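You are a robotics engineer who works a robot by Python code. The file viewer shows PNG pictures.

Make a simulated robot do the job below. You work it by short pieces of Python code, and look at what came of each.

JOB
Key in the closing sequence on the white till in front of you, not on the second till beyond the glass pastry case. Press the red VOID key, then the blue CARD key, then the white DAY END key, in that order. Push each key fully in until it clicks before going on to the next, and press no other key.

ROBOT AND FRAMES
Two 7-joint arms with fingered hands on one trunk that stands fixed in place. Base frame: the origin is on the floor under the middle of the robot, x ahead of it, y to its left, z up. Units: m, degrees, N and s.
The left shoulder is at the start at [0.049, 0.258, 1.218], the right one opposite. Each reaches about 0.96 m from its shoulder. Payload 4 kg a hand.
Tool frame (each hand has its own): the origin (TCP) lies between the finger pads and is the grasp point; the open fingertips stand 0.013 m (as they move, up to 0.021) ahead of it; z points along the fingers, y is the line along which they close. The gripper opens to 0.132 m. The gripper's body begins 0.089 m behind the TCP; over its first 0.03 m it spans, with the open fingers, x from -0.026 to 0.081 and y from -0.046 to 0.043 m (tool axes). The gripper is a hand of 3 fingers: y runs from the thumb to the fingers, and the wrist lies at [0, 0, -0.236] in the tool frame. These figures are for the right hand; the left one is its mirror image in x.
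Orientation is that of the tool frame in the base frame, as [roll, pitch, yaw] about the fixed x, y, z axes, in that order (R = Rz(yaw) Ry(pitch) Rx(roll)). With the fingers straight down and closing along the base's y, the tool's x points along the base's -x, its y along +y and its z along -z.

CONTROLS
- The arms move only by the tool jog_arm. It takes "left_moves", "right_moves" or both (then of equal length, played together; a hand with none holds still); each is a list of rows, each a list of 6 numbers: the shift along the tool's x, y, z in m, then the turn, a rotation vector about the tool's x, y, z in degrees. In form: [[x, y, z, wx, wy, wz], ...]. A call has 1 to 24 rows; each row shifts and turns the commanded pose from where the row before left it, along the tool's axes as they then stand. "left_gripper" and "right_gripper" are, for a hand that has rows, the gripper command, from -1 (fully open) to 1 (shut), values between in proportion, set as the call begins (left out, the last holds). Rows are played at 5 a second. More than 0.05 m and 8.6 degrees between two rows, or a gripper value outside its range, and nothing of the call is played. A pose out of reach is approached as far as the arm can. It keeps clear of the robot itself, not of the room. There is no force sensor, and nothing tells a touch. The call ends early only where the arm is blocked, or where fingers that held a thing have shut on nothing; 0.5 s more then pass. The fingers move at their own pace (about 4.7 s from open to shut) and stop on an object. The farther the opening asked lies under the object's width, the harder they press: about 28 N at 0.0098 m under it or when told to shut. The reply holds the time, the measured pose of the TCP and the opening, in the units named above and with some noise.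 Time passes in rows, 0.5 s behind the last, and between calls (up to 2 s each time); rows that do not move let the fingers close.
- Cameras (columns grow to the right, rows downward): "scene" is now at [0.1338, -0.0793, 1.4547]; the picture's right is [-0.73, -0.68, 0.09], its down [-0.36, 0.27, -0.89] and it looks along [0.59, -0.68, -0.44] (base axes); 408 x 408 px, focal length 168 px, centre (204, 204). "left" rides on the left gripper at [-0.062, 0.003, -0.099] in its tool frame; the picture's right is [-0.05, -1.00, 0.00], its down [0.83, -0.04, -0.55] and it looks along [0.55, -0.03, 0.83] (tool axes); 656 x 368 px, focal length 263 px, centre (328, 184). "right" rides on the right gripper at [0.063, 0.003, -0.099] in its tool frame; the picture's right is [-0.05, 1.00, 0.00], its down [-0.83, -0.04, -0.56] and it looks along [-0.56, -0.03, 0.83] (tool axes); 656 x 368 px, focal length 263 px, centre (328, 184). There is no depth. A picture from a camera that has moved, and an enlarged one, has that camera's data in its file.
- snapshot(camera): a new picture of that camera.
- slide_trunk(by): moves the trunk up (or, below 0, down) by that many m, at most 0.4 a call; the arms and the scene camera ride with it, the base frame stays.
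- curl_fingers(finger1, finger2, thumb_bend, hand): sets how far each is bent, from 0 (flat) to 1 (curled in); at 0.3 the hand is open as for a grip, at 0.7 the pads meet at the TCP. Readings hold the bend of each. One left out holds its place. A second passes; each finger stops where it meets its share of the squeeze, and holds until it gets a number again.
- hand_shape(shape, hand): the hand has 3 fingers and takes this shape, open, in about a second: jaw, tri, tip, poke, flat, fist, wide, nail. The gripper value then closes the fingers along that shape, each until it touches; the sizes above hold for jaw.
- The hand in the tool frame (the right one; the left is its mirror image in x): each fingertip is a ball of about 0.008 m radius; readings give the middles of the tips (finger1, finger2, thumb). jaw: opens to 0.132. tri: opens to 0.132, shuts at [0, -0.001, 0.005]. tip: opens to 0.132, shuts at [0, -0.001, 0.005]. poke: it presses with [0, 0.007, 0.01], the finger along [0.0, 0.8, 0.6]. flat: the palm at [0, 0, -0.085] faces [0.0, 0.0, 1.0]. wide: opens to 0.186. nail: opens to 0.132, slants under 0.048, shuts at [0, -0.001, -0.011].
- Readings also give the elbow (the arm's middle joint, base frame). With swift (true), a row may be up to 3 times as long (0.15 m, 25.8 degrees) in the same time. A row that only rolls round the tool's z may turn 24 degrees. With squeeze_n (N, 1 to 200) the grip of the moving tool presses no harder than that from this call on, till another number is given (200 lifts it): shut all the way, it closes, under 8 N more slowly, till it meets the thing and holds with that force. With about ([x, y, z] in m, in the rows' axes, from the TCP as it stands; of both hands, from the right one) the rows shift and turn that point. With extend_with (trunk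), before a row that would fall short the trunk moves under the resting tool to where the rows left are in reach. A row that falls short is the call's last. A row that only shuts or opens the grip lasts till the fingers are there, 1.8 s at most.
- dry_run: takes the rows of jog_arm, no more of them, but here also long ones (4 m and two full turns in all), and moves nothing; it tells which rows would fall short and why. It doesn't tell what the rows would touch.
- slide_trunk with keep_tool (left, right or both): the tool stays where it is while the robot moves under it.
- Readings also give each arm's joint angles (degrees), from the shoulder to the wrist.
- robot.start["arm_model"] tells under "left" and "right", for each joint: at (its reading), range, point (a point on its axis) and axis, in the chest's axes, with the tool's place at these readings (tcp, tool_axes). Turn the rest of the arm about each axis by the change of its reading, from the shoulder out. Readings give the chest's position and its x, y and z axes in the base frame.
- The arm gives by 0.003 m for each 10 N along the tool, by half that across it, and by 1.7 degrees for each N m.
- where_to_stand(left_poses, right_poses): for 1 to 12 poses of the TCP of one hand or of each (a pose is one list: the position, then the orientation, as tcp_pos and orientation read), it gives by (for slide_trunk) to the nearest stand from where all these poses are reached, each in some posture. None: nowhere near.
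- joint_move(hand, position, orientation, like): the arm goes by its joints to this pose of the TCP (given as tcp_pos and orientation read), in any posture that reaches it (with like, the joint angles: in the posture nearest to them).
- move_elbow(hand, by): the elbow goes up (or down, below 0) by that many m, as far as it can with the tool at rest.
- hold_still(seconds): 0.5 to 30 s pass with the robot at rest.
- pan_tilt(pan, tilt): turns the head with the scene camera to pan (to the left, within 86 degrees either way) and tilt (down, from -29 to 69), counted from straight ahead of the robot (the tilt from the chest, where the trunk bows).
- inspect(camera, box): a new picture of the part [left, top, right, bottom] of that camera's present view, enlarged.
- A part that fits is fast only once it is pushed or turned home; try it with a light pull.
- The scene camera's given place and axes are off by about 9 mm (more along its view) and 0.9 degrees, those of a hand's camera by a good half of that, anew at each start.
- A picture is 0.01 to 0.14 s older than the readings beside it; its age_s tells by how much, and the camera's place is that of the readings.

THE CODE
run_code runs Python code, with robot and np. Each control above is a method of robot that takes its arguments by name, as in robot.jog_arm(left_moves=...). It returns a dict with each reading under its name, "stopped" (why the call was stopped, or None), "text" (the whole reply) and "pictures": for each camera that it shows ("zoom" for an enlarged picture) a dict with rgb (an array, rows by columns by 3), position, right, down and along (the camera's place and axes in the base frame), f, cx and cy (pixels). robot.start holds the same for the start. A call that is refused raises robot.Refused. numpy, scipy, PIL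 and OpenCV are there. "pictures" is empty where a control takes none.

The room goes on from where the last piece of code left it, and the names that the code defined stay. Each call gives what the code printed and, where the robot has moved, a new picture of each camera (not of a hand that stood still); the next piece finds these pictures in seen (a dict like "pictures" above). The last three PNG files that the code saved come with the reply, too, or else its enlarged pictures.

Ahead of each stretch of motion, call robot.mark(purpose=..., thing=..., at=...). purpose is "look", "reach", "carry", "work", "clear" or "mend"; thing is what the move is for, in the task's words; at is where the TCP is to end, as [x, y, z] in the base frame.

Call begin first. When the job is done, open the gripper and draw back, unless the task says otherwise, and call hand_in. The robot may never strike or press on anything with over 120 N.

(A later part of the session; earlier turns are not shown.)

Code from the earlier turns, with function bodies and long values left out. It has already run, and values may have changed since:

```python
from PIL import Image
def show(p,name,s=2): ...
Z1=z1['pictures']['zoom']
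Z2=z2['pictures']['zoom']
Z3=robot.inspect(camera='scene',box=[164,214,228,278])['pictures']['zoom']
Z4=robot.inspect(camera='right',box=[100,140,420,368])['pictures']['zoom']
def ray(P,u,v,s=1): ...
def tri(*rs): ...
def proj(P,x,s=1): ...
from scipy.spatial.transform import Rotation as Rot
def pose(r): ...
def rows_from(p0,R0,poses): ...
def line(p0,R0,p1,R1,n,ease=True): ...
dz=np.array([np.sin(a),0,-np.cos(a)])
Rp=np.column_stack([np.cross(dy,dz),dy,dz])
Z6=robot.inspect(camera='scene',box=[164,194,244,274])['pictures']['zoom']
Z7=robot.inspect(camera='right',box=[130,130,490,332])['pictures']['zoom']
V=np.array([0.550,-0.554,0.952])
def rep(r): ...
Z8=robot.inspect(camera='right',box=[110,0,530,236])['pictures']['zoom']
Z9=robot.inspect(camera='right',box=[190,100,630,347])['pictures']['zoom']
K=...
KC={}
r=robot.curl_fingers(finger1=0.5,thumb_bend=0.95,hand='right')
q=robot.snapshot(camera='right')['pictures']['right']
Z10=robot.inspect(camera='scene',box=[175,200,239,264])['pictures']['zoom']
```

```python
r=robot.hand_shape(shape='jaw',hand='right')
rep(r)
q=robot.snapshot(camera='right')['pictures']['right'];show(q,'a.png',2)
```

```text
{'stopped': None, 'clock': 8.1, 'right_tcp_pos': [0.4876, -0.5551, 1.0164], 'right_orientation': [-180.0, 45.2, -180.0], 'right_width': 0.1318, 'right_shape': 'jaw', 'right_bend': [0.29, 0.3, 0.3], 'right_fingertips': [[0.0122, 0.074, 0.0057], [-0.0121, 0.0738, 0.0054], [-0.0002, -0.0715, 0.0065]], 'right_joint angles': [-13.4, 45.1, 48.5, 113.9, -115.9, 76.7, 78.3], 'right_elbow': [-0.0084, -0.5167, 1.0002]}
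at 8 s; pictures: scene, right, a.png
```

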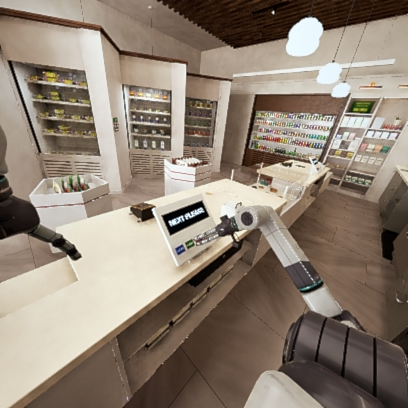

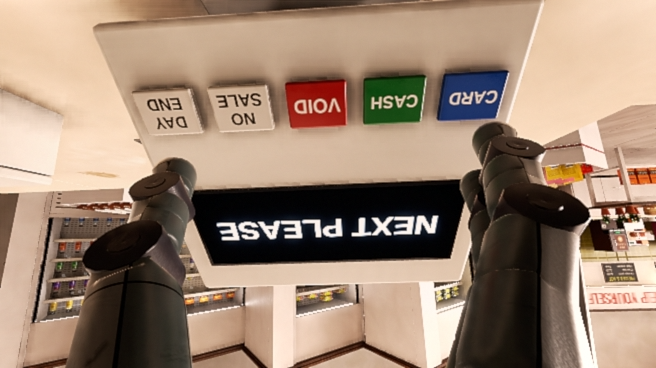

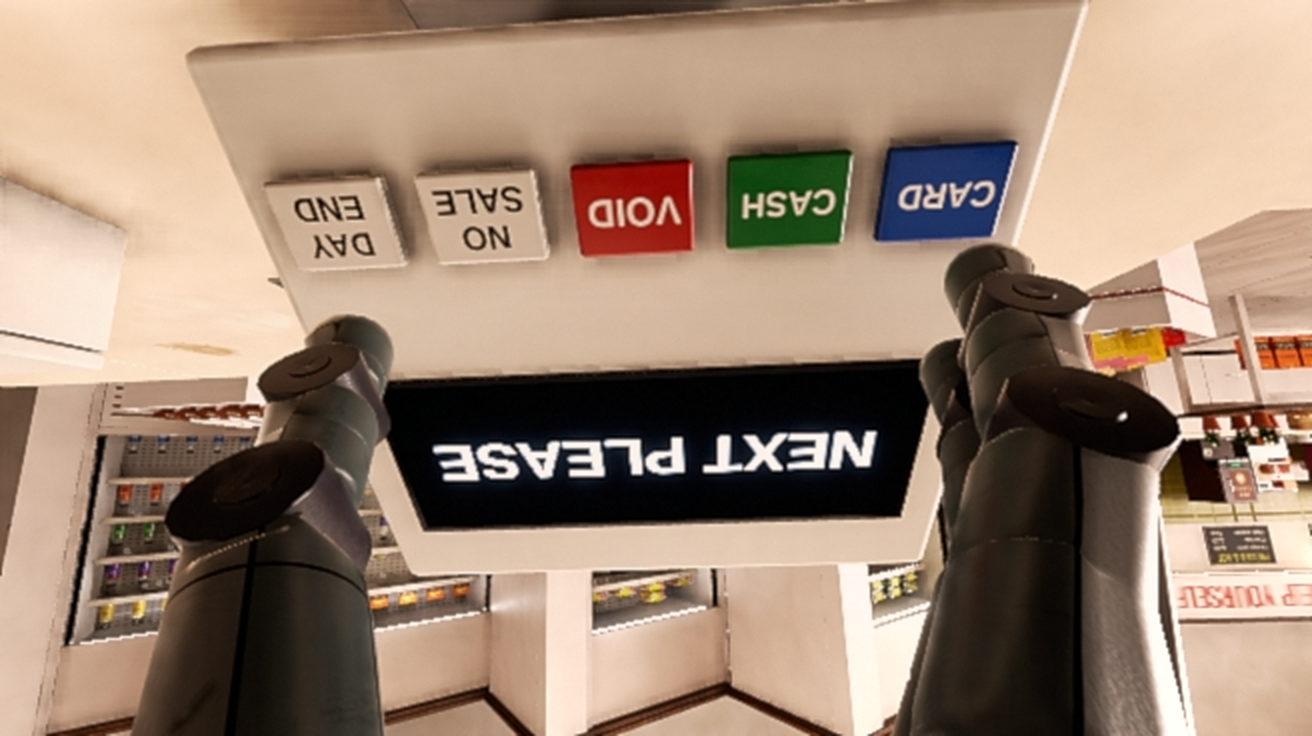

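```python
H2=q;r_open=r
ZS_open=robot.inspect(camera='scene',box=[175,200,239,264])['pictures']['zoom']
r=robot.curl_fingers(finger1=1.0,finger2=1.0,thumb_bend=0.42,hand='right')
rep(r)
q=robot.snapshot(camera='right')['pictures']['right'];show(q,'a.png',2)
Z10=robot.inspect(camera='scene',box=[175,200,239,264])['pictures']['zoom'];show(Z10,'b.png',3)
```

```text
{'stopped': None, 'clock': 9.4, 'right_tcp_pos': [0.4876, -0.5551, 1.0164], 'right_orientation': [-180.0, 45.2, -180.0], 'right_width': 0.0646, 'right_shape': 'fingers', 'right_bend': [0.65, 0.65, 0.39], 'right_fingertips': [[0.0125, 0.014, 0.0086], [-0.012, 0.0137, 0.0092], [0.001, -0.0641, 0.004]], 'right_joint angles': [-13.4, 45.1, 48.5, 113.9, -115.9, 76.7, 78.3], 'right_elbow': [-0.0084, -0.5167, 1.0002]}
at 9 s; pictures: scene, right, a.png, b.png
```

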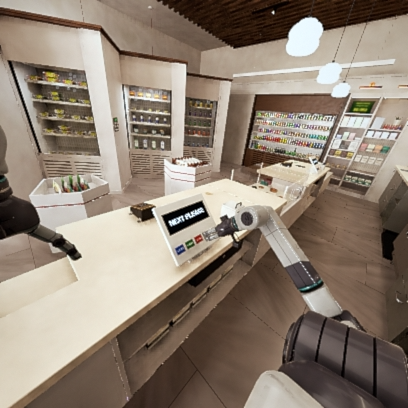

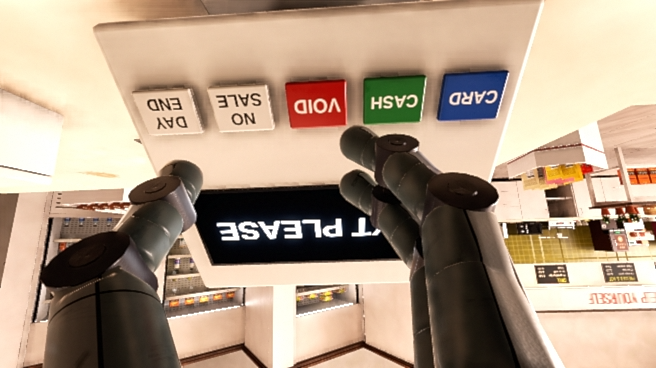

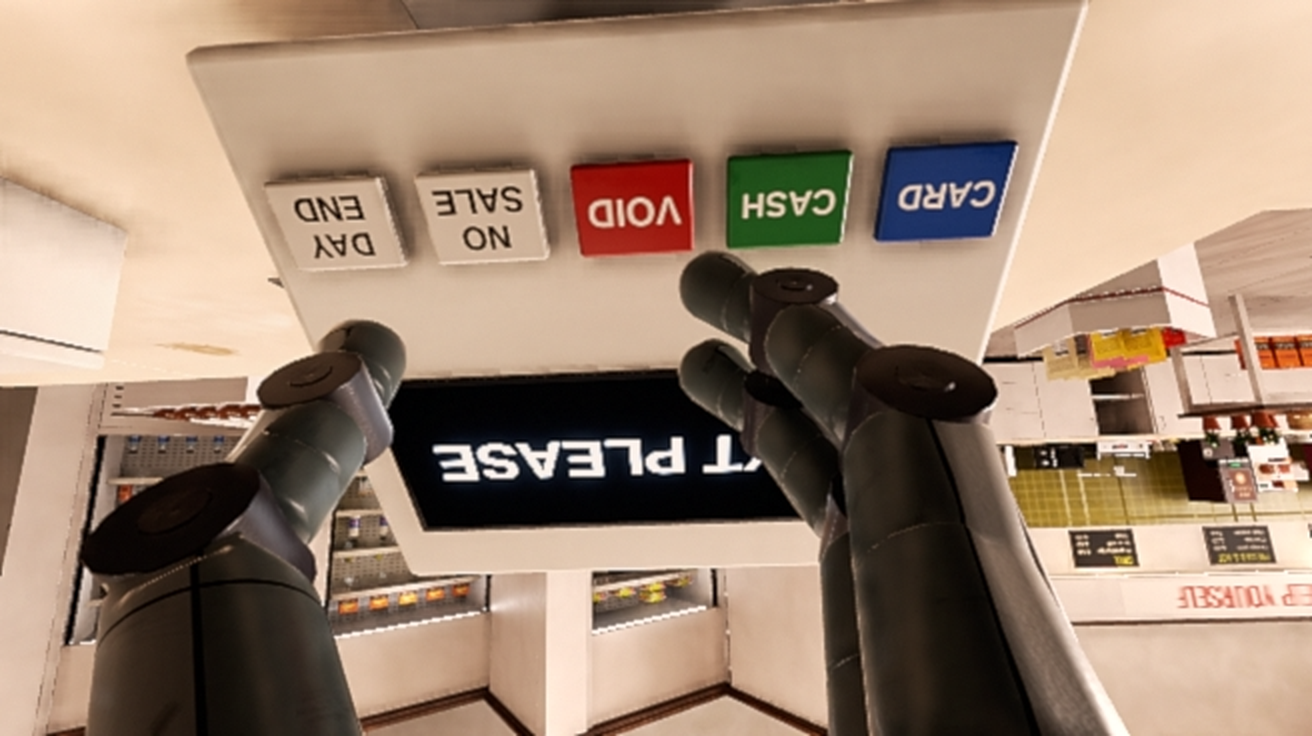

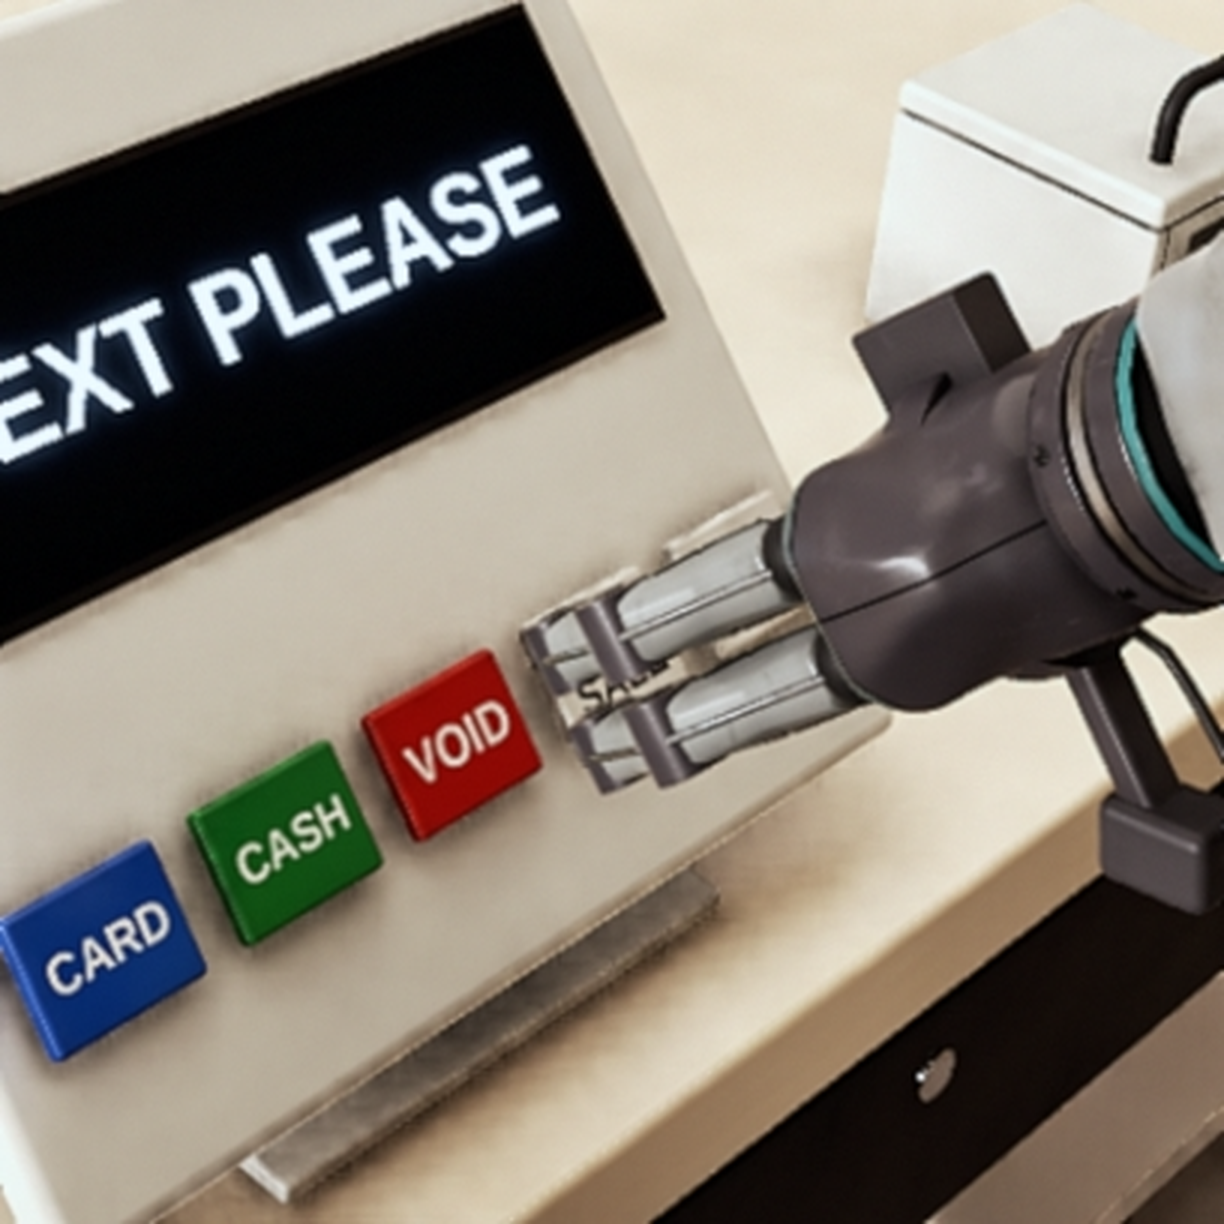

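```python
H3=q;r3=r
r=robot.hold_still(seconds=1.0)
rep(r)
q=robot.snapshot(camera='right')['pictures']['right'];show(q,'a.png',2)
```

```text
{'stopped': None, 'clock': 10.4, 'right_tcp_pos': [0.4876, -0.5551, 1.0164], 'right_orientation': [-180.0, 45.2, -180.0], 'right_width': 0.0276, 'right_shape': 'fingers', 'right_bend': [0.85, 0.85, 0.43], 'right_fingertips': [[0.0118, -0.0183, -0.0136], [-0.0128, -0.0175, -0.0136], [0.0001, -0.0548, 0.0044]], 'right_joint angles': [-13.4, 45.1, 48.5, 113.9, -115.9, 76.7, 78.3], 'right_elbow': [-0.0084, -0.5167, 1.0002]}
at 10 s; pictures: scene, right, a.png
```

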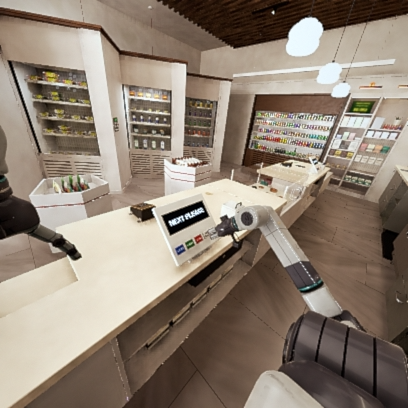

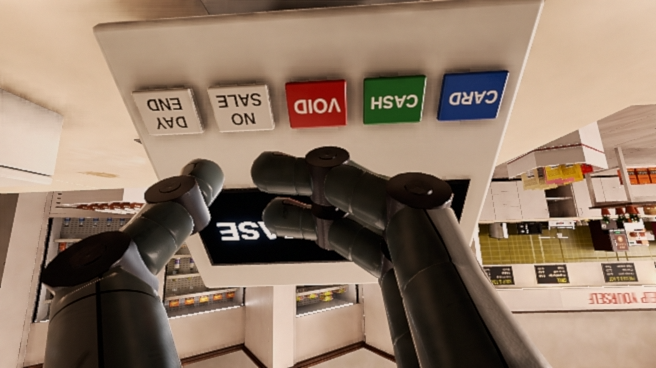

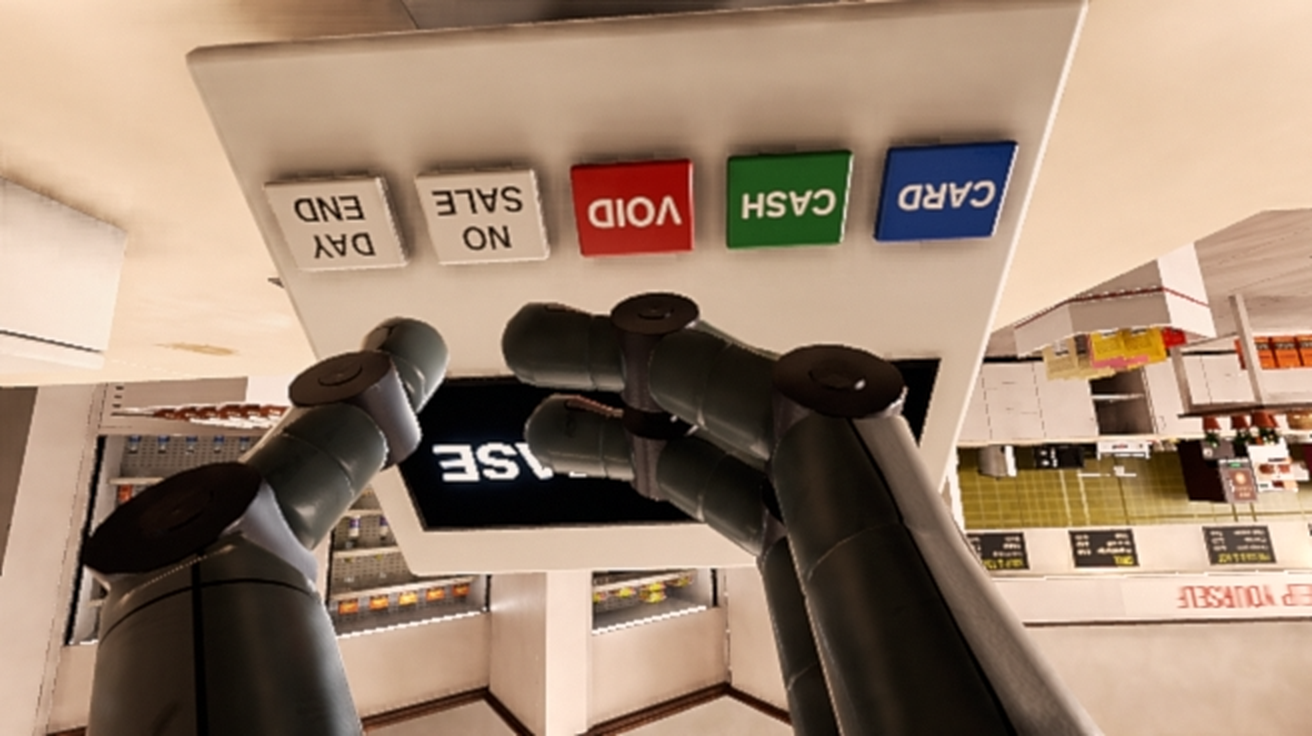

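```python
from scipy.optimize import least_squares
H4=q;r4=r
def tipw(r,i):
    p,R=pose(r);return p+R@np.array(r['right_fingertips'][i])
tipobs=[(H2,tipw(r_open,0),(988,283)),(H2,tipw(r_open,2),(349,354)),(H3,tipw(r3,0),(715,287)),(H3,tipw(r3,1),(711,372)),(H4,tipw(r4,0),(545,345)),(H4,tipw(r4,1),(561,431)),(H4,tipw(r4,2),(407,355))]
for P,w,o in tipobs: print(proj(P,w,2),o)
def adj(P,e):
    B=np.column_stack([P['right'],P['down'],P['along']]);B2=B@Rot.from_rotvec(e[3:6]).as_matrix()
    Q=dict(P);Q['position']=P['position']+B@e[:3];Q['right'],Q['down'],Q['along']=B2.T;return Q
idx={'card':2,'cash':1,'void':0,'nosale':-1,'day':-2}
def frame(x):
    Rk=Rot.from_euler('xyz',[x[5],0,x[4]]).as_matrix()
    u=Rk@np.array([0,1.,0]);v=Rk@np.array([np.cos(x[3]),0,np.sin(x[3])]);return u,v,np.cross(u,v)
def corner(x,k,j):
    u,v,n=frame(x);a,b=[(-1,-1),(1,-1),(1,1),(-1,1)][j]
    return x[:3]+u*(idx[k]*x[6]+a*x[7]/2)+v*b*x[8]/2
def scr(x,j):
    u,v,n=frame(x);a,b=[(-1,0),(1,0),(1,1),(-1,1)][j]
    return x[:3]+u*a*x[21]+v*x[22+b]+n*x[24]
sc={'card':[(333,868),(217,940),(168,833),(288,763)],'cash':[(475,783),(368,846),(322,742),(432,683)],'void':[(603,704),(506,763),(462,663),(563,610)]}
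def res(x):
    eh,es=x[9:15],x[15:21];o=[]
    for k,(a,(Z,s_,b)) in K.items():
        for j in range(4):
            c=corner(x,k,j)
            o+=list((proj(adj(Z8,eh),c,2)-a[j])/2.5);o+=list((proj(adj(Z,eh),c,s_)-b[j])/2.0)
    for k,a in sc.items():
        for j in range(4):o+=list((proj(adj(Z6,es),corner(x,k,j),3)-a[j])/4)
    for j,a in enumerate([(1030,325),(931,391),(884,279),(979,221)]):o+=list((proj(adj(Z3,es),corner(x,'day',j),3)-a)/5)
    for P,e,s_,j,a,sg in[(Z8,eh,2,0,(225,593),2.5),(H4,eh,2,1,(941,358),2),(H2,eh,2,2,(901,517),2),(H2,eh,2,3,(425,531),2),(Z4,eh,2,1,(816,352),2),(Z4,eh,2,2,(818,566),2),(Z7,eh,2,0,(81,453),2.5),(Z7,eh,2,3,(51,689),2.5),(Z3,es,3,1,(119,420),4),(Z1,es,1,2,(66,144),1.5),(Z10,es,3,0,(665,318),4),(Z10,es,3,3,(523,3),4)]:
        o+=list((proj(adj(P,e),scr(x,j),s_)-a)/sg)
    for P,w,ob in tipobs:o+=list((proj(adj(P,eh),w,2)-ob)/[6,3])
    o+=list(eh[:3]/.004)+list(eh[3:]/np.radians(.5))+list(es[:3]/.008)+list(es[3:]/np.radians(.9))
    return np.array(o)
x0=np.r_[0.552,-0.56,0.947,np.radians(47),0,0,.056,.044,.034,np.zeros(12),.125,.07,.17,.006]
S=least_squares(res,x0,x_scale=0.01);xs=S.x
print(xs[:3],np.degrees(xs[3:6]),xs[6:9],xs[21:]);print(xs[9:12],np.degrees(xs[12:15]));print(xs[15:18],np.degrees(xs[18:21]));print(np.sqrt(np.mean(S.fun**2)))
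print(np.sqrt(np.diag(np.linalg.inv(S.jac.T@S.jac)))[:9])
print(frame(xs))
```

```text
[983.4578 270.9376] (988, 283)
[353.8769 347.6781] (349, 354)
[708.1084 277.7937] (715, 287)
[706.5438 366.3976] (711, 372)
[550.9134 336.5513] (545, 345)
[572.8287 433.0498] (561, 431)
[418.4673 348.0031] (407, 355)
[ 0.5518 -0.5618  0.947 ] [48.8247  0.179   0.044 ] [0.0565 0.0437 0.0333] [0.1292 0.0715 0.1683 0.0047]
[ 0.0017 -0.0019  0.0002] [-0.1531 -0.4848 -0.2078]
[ 0.0042  0.0031 -0.0045] [-0.1566  0.1298 -0.2229]
0.5502580655863639
[0.0014 0.0007 0.0005 0.0096 0.0029 0.0039 0.0002 0.0003 0.0003]
(array([-0.0031,  1.    ,  0.0008]), array([0.6584, 0.0015, 0.7527]), array([ 0.7527,  0.0029, -0.6584]))
at 10 s; pictures: none, as the robot has not moved
```

```python
u_,v_,n_=frame(xs);EH=xs[9:15];ES=xs[15:21]
KEY={k:xs[:3]+u_*i*xs[6] for k,i in idx.items()}
th=np.radians(4)
tz=n_*np.cos(th)+u_*np.sin(th);ty=u_*np.cos(th)-n_*np.sin(th);RT=np.column_stack([np.cross(ty,tz),ty,tz])
TIP=np.array([0,-0.055,0.0045])
def tcp_for(k,gap): return KEY[k]-n_*(gap+0.008)-RT@TIP
cmd=(V-0.09*dz,Rp)
def go(ps):
    global cmd,r
    r=robot.jog_arm(right_moves=rows_from(*cmd,ps));cmd=ps[-1];rep(r)
    print('tcp err (u,v,n)',np.array([u_,v_,n_])@(pose(r)[0]-cmd[0]))
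def where(k):
    for i in range(3):print(i,np.array([u_,v_,n_])@(tipw(r,i)-KEY[k])+[0,0,0.008])
robot.mark(purpose='reach',thing='red VOID key',at=list(map(float,tcp_for('void',0.015))))
go(line(*cmd,tcp_for('void',0.015),RT,6));where('void')
q=robot.inspect(camera='right',box=[100,110,400,278])['pictures']['zoom'];show(q,'a.png',2);Q_pre=q
Z10=robot.inspect(camera='scene',box=[160,195,230,265])['pictures']['zoom'];show(Z10,'b.png',3)
```

```text
{'stopped': None, 'clock': 12.1, 'right_tcp_pos': [0.5284, -0.506, 0.9682], 'right_orientation': [175.8, 48.9, 179.7], 'right_width': 0.039, 'right_shape': 'fingers', 'right_bend': [1.0, 1.0, 0.37], 'right_fingertips': [[0.0124, -0.0218, -0.0449], [-0.0117, -0.0226, -0.0439], [0.0, -0.0482, 0.003]], 'right_joint angles': [-10.0, 41.7, 36.9, 112.2, -118.9, 66.8, 78.1], 'right_elbow': [0.0063, -0.497, 0.9798], "right joints allow a turn about the tool's z of": [140.0, -260.0]}
tcp err (u,v,n) [ 0.0013  0.0006 -0.0001]
0 [ 0.0312 -0.012  -0.0667]
1 [ 0.0304  0.0121 -0.0657]
2 [ 0.008   0.0004 -0.0172]
at 12 s; pictures: scene, right, a.png, b.png
```

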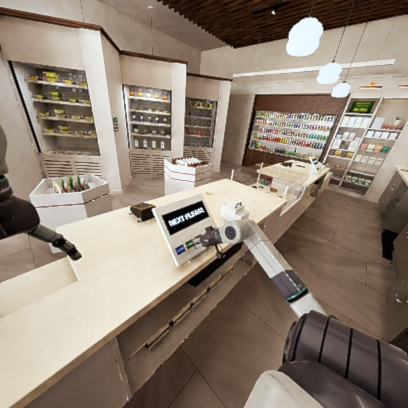

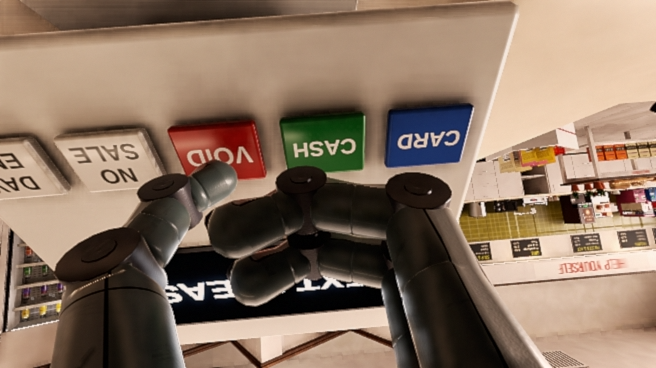

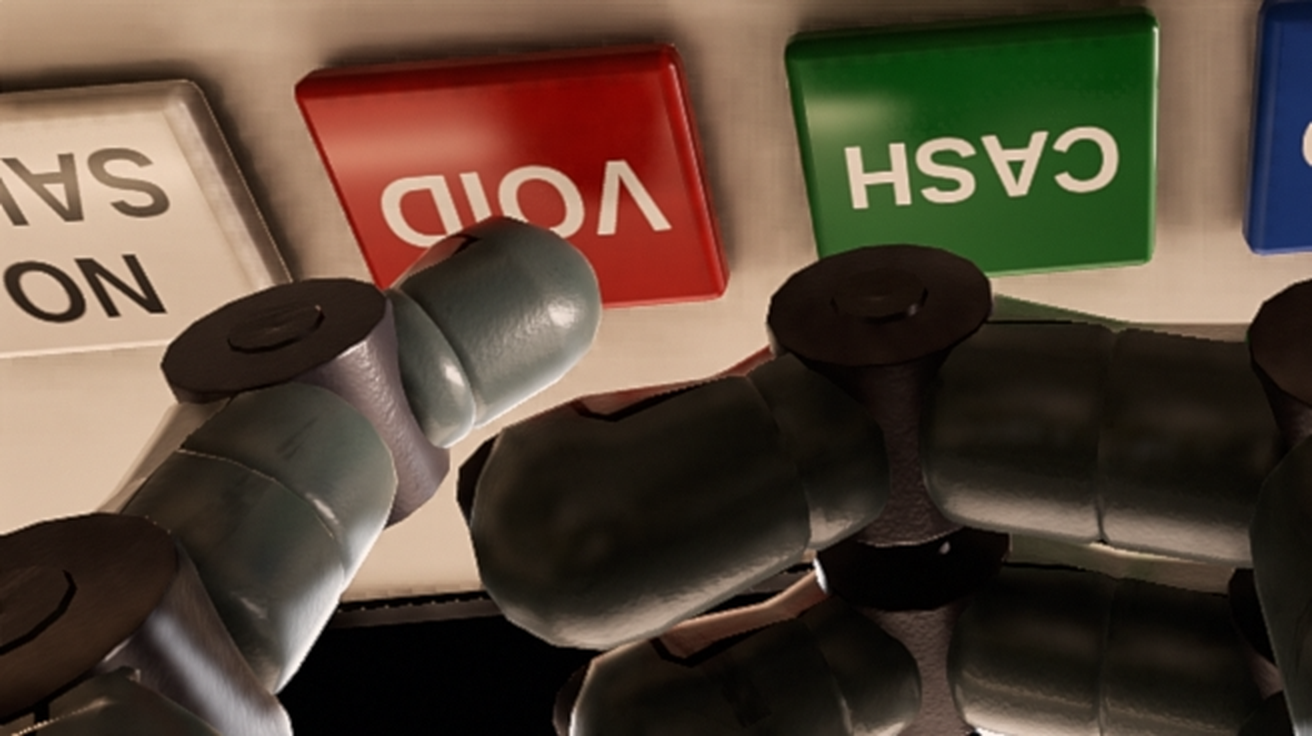

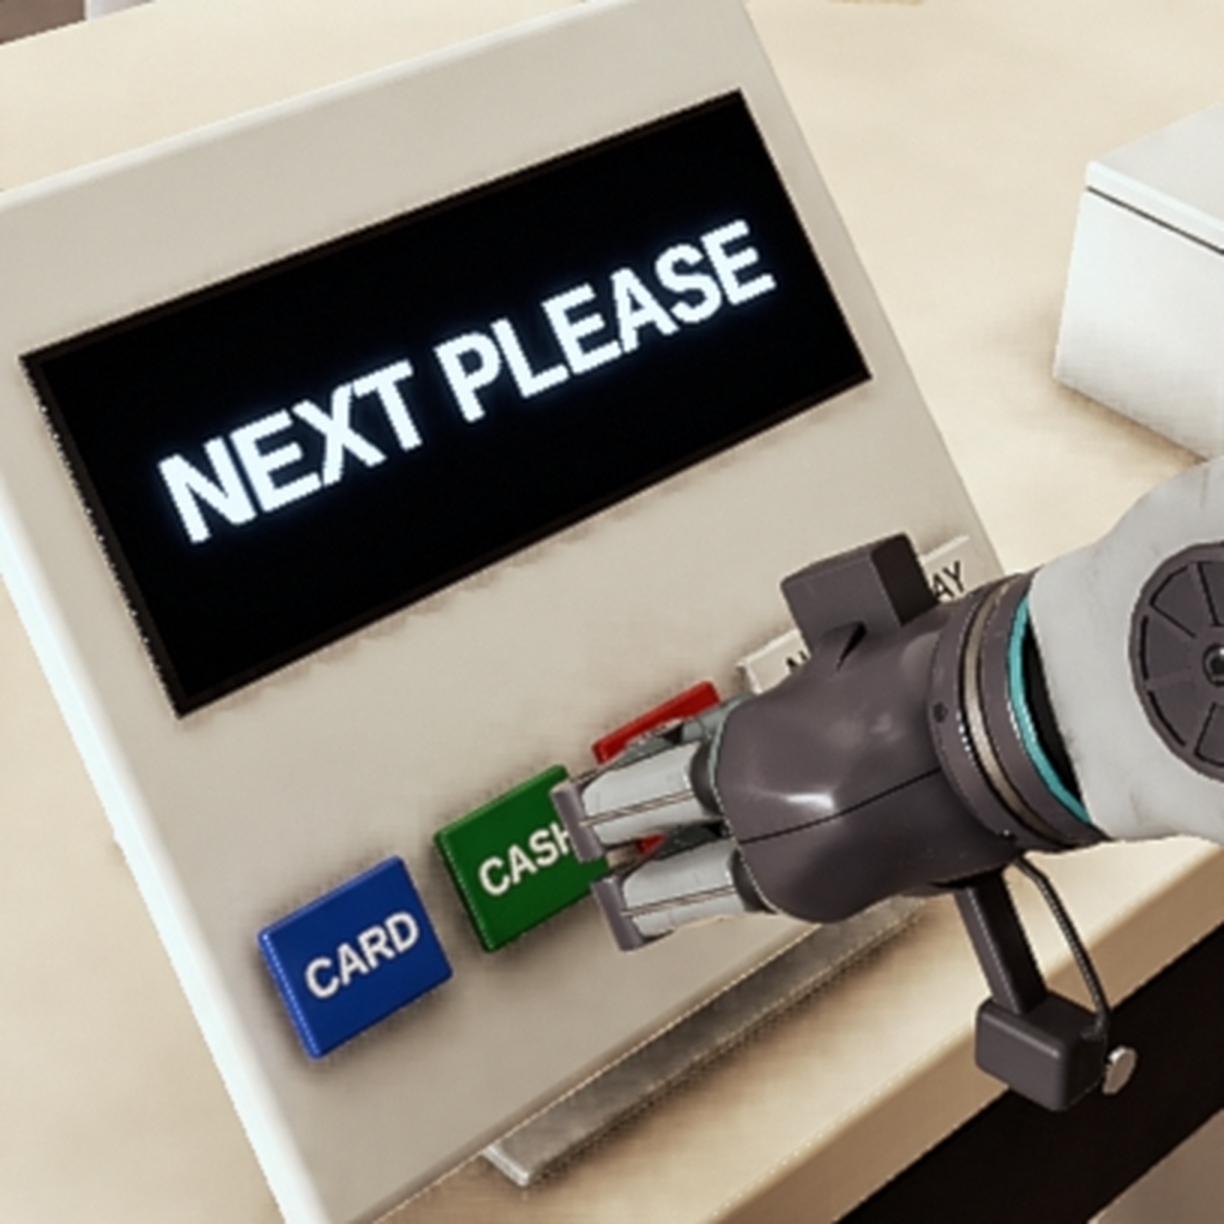

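```python
print([proj(adj(Q_pre,EH),corner(xs,'void',j),2) for j in range(4)]);print([proj(adj(Q_pre,EH),corner(xs,'cash',j),2) for j in range(4)]);print(proj(adj(Q_pre,EH),tipw(r,2),2))
e=max(np.linalg.norm(proj(adj(Q_pre,EH),corner(xs,'cash',j),2)-o) for j,o in((0,(786,45)),(1,(1158,18)),(2,(1153,262))))
print(e)
if e<30:
    TIP=np.array([0,-0.046,0.003])
    robot.mark(purpose='work',thing='red VOID key',at=list(map(float,tcp_for('void',-0.008))))
    go([(tcp_for('void',g),RT) for g in (0.009,0.003,-0.001,-0.004,-0.006,-0.008)]);where('void')
    q=robot.inspect(camera='right',box=[100,110,400,278])['pictures']['zoom'];show(q,'a.png',2)
    Z10=robot.inspect(camera='scene',box=[160,195,230,265])['pictures']['zoom'];show(Z10,'b.png',3)
    for k in('void','cash'):print([proj(adj(q,EH),corner(xs,k,j),2) for j in range(4)])
```

```text
[array([296.365 ,  79.4606]), array([673.9014,  50.6167]), array([727.8978, 292.3487]), array([396.5558, 318.6298])]
[array([783.9431,  42.2095]), array([1157.1561,   13.6959]), array([1152.5481,  258.6667]), array([824.5428, 284.6831])]
[535.6477 299.1017]
4.386036202057419
{'stopped': None, 'clock': 13.8, 'right_tcp_pos': [0.547, -0.5155, 0.9534], 'right_orientation': [176.2, 48.7, -179.9], 'right_width': 0.0309, 'right_shape': 'fingers', 'right_bend': [1.0, 1.0, 0.42], 'right_fingertips': [[0.0124, -0.0218, -0.0449], [-0.0117, -0.0226, -0.0439], [0.0004, -0.0409, -0.0037]], 'right_joint angles': [-7.3, 42.5, 33.7, 107.6, -119.1, 64.5, 76.1], 'right_elbow': [0.0174, -0.5012, 0.9765], "right joints allow a turn about the tool's z of": [140.0, -260.0]}
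tcp err (u,v,n) [ 0.0006  0.0017 -0.0015]
0 [ 0.0217 -0.0106 -0.0431]
1 [ 0.0209  0.0135 -0.042 ]
2 [ 0.0053  0.0013 -0.0007]
[array([289.663 , 165.1182]), array([735.9898, 132.3661]), array([788.1779, 399.8313]), array([405.084 , 429.5379])]
[array([865.6875, 122.8487]), array([1304.2456,   90.6666]), array([1276.9912,  361.9268]), array([899.6385, 391.1882])]
at 14 s; pictures: scene, right, a.png, b.png
```

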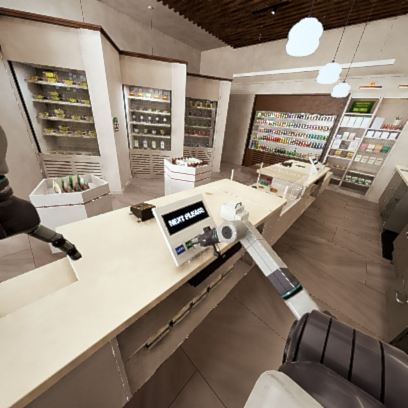

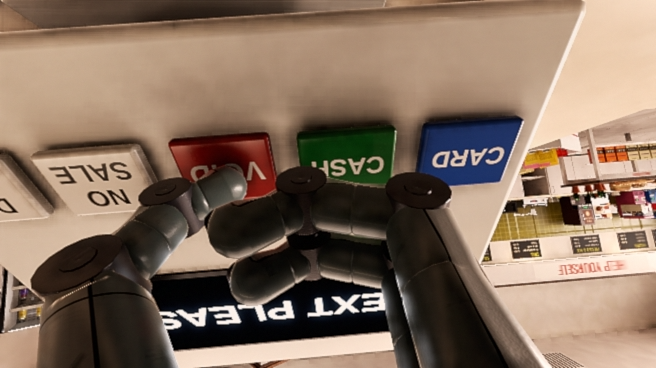

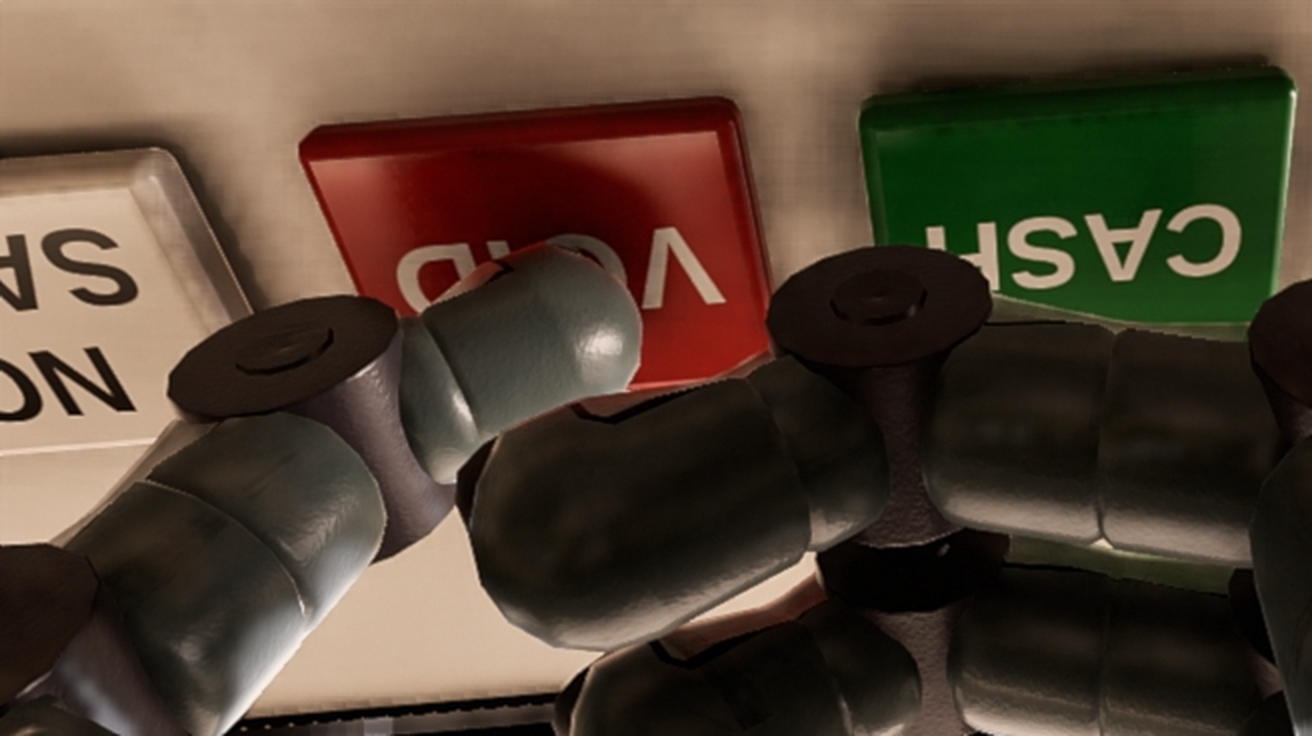

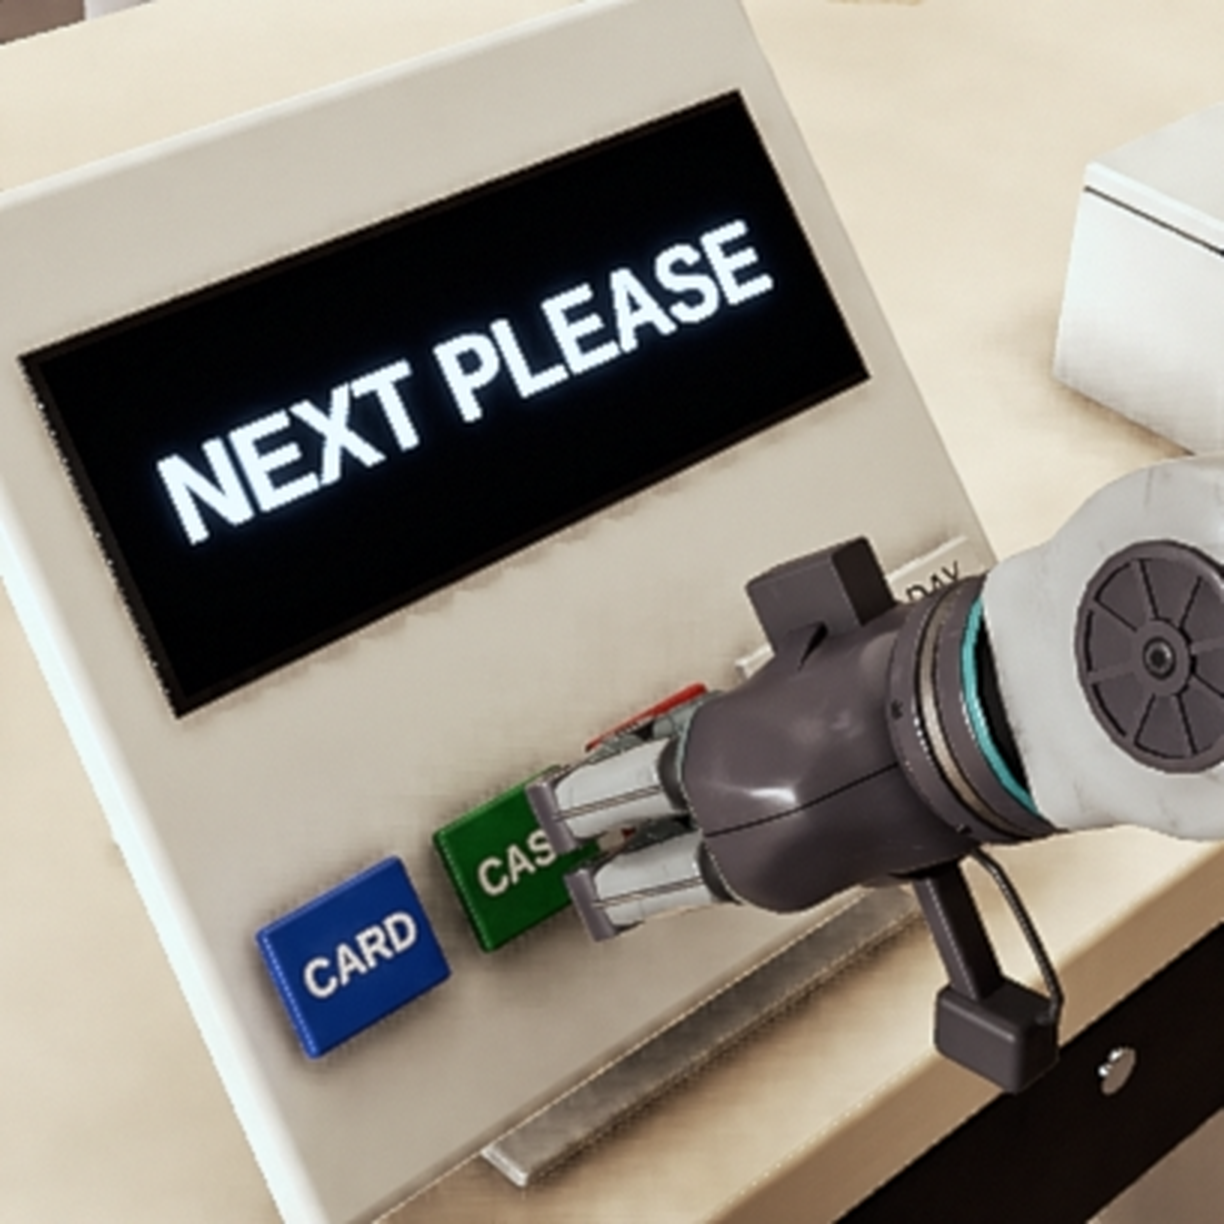

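```python
import cv2
def rect(P,k,d=0,half=(0.085,0.028),px=0.0002):
    A=adj(P,EH)
    us=np.arange(-half[0],half[0],px);vs=np.arange(-half[1],half[1],px)
    U,Vv=np.meshgrid(us,vs)
    W=KEY[k]+U[...,None]*u_+Vv[...,None]*v_+d*n_-A['position']
    z=W@A['along']
    return cv2.remap(P['rgb'],(A['cx']+A['f']*(W@A['right'])/z-.5).astype('f4'),(A['cy']+A['f']*(W@A['down'])/z-.5).astype('f4'),cv2.INTER_CUBIC)
Q1=q
def onplane(P,u,v,s=2,d=0):
    o,dd=ray(adj(P,EH),u,v,s);t=((KEY['void']+d*n_-o)@n_)/(dd@n_);return o+t*dd
def sink(Pa,a,Pb,b,ra,rb):
    off=np.mean([onplane(Pb,*y)-onplane(Pa,*x) for x,y in zip(ra,rb)],0)
    out=[]
    for x,y in zip(a,b):
        w=onplane(Pa,*x)+off
        f=least_squares(lambda d:proj(adj(Pb,EH),w+d[0]*1e-3*n_,2)-y,[0.]);out.append((round(f.x[0],2),np.round(f.fun,1)))
    return off,out
print(sink(Q_pre,[(671,229),(598,233)],Q1,[(725,303),(643,308)],[(853,209),(845,147)],[(936,291),(925,227)]))
im=np.vstack([rect(Z8,'void'),rect(Q_pre,'void'),rect(Q1,'void')])
Image.fromarray(im).resize((im.shape[1]*3//2,im.shape[0]*3//2)).save('a.png')
Q1z=robot.inspect(camera='right',box=[230,110,340,172])['pictures']['zoom'];show(Q1z,'b.png',2)
Q1y=robot.inspect(camera='right',box=[100,125,210,187])['pictures']['zoom'];show(Q1y,'c.png',2)
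```

```text
(array([-0.0013, -0.0002, -0.0015]), [(np.float64(2.76), array([-1.4, -0.4])), (np.float64(2.82), array([-3.2, -1.2]))])
at 14 s; pictures: a.png, b.png, c.png
```

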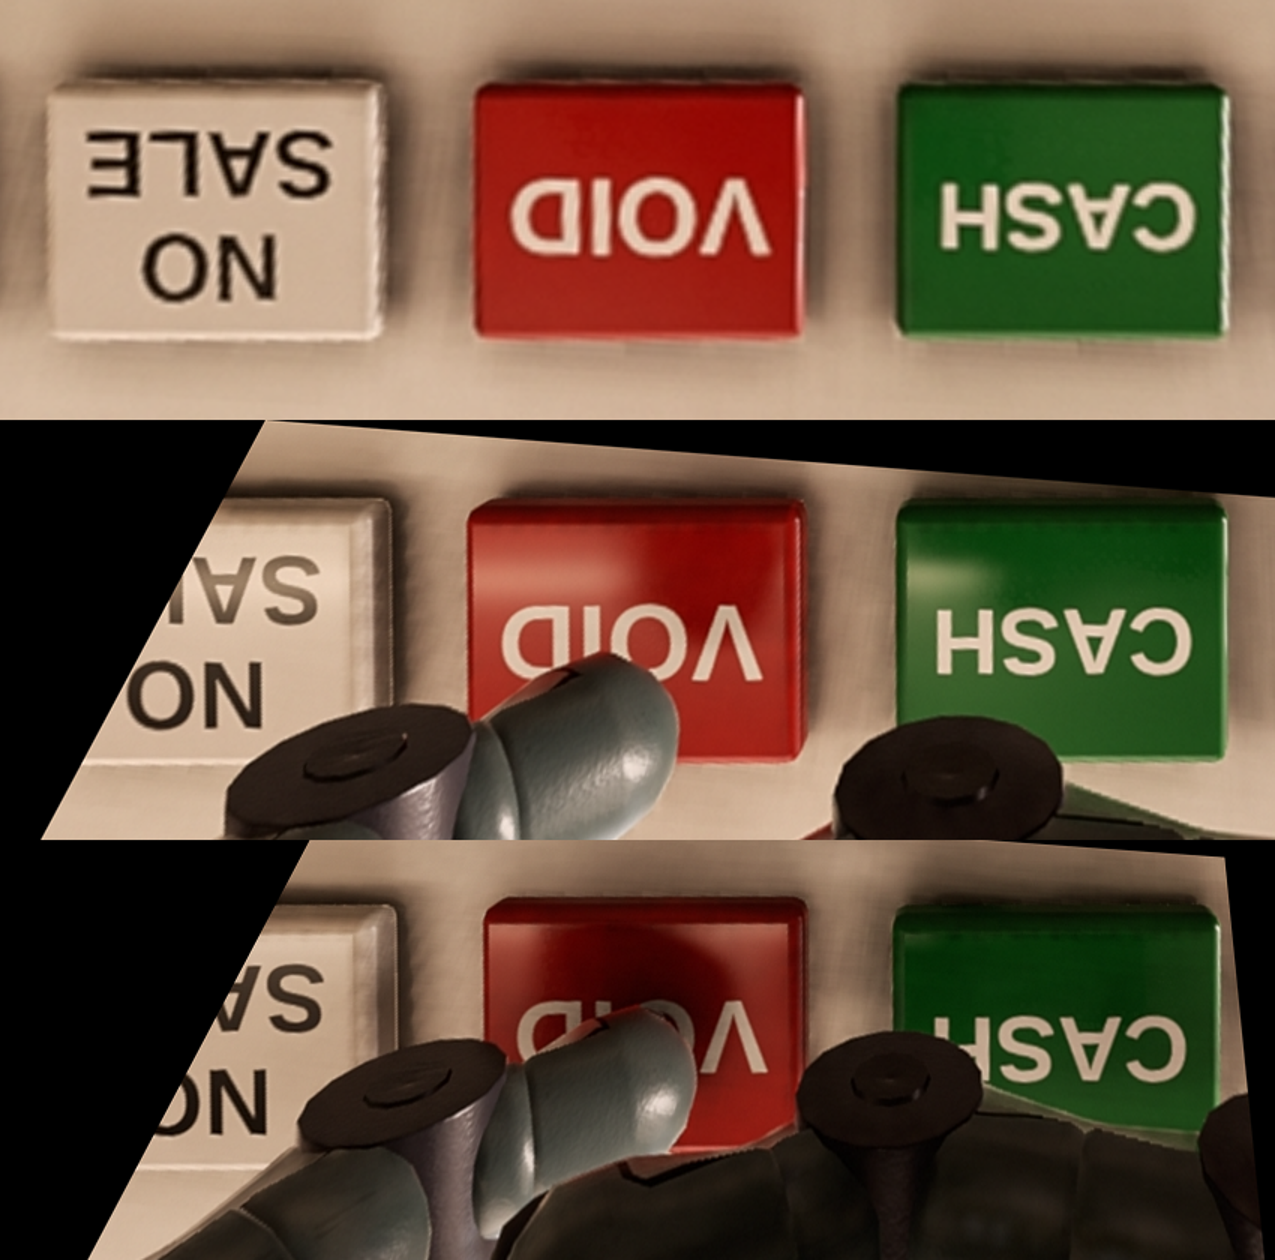

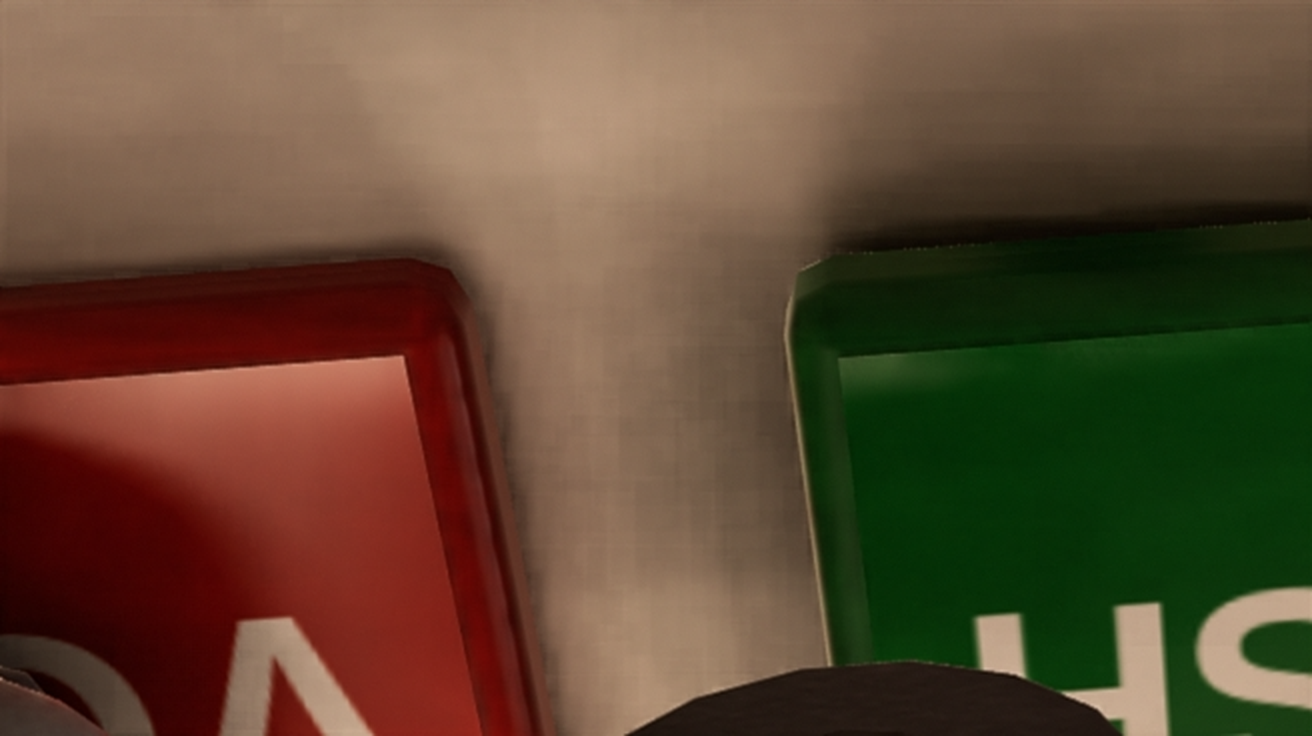

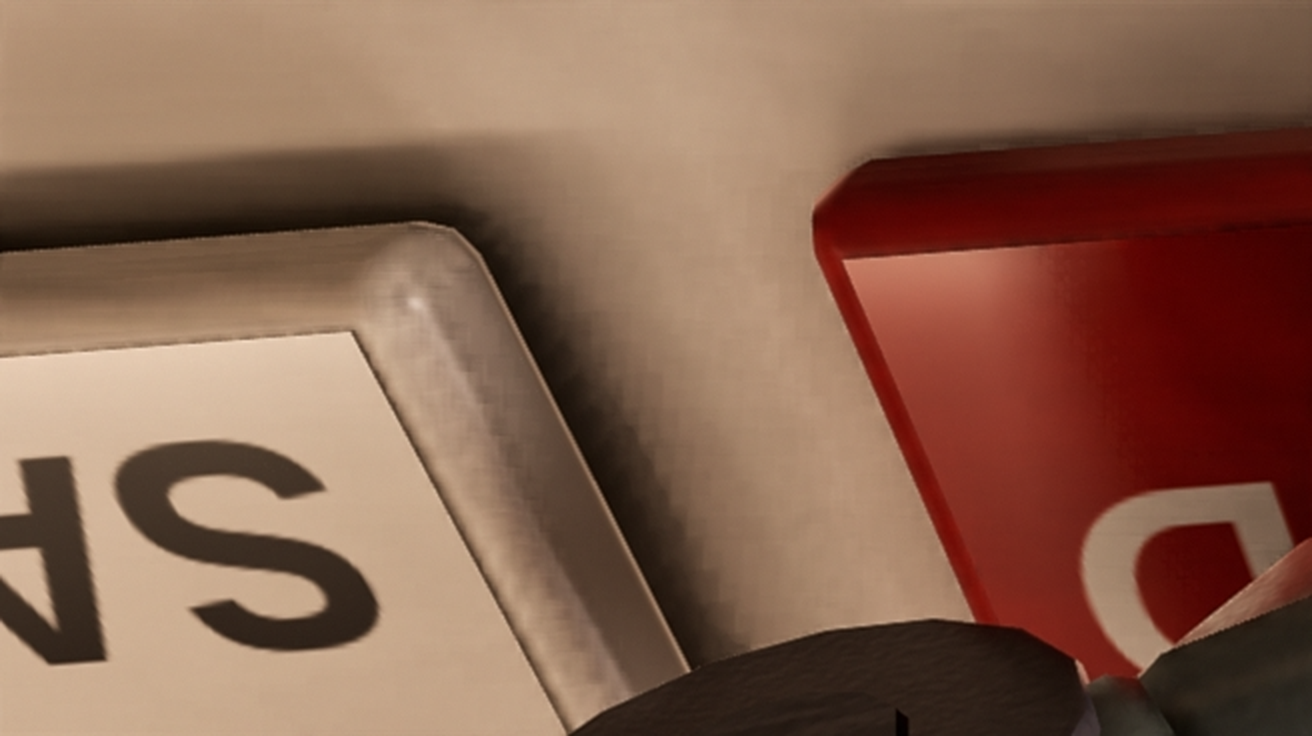

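```python
robot.mark(purpose='work',thing='red VOID key',at=list(map(float,tcp_for('void',-0.012)+0.002*u_)))
go([(tcp_for('void',-0.010)+0.001*u_,RT),(tcp_for('void',-0.012)+0.002*u_,RT)]);where('void')
Q2=robot.inspect(camera='right',box=[100,110,400,278])['pictures']['zoom'];show(Q2,'a.png',2)
Q2z=robot.inspect(camera='right',box=[230,110,340,172])['pictures']['zoom'];show(Q2z,'b.png',2)
Q2y=robot.inspect(camera='right',box=[100,125,210,187])['pictures']['zoom'];show(Q2y,'c.png',2)
```

```text
{'stopped': None, 'clock': 14.7, 'right_tcp_pos': [0.5451, -0.5113, 0.9562], 'right_orientation': [177.1, 49.0, -179.8], 'right_width': 0.0357, 'right_shape': 'fingers', 'right_bend': [1.0, 1.0, 0.39], 'right_fingertips': [[0.0124, -0.0218, -0.0449], [-0.0117, -0.0226, -0.0439], [-0.0001, -0.0466, -0.002]], 'right_joint angles': [-7.1, 42.7, 33.1, 108.3, -120.6, 64.5, 77.7], 'right_elbow': [0.021, -0.5005, 0.979], "right joints allow a turn about the tool's z of": [140.0, -260.0]}
tcp err (u,v,n) [ 0.0029  0.0026 -0.0087]
0 [ 0.0265 -0.0099 -0.0466]
1 [ 0.0258  0.0142 -0.0457]
2 [ 0.0039  0.0027 -0.0026]
at 15 s; pictures: scene, right, a.png, b.png, c.png
```

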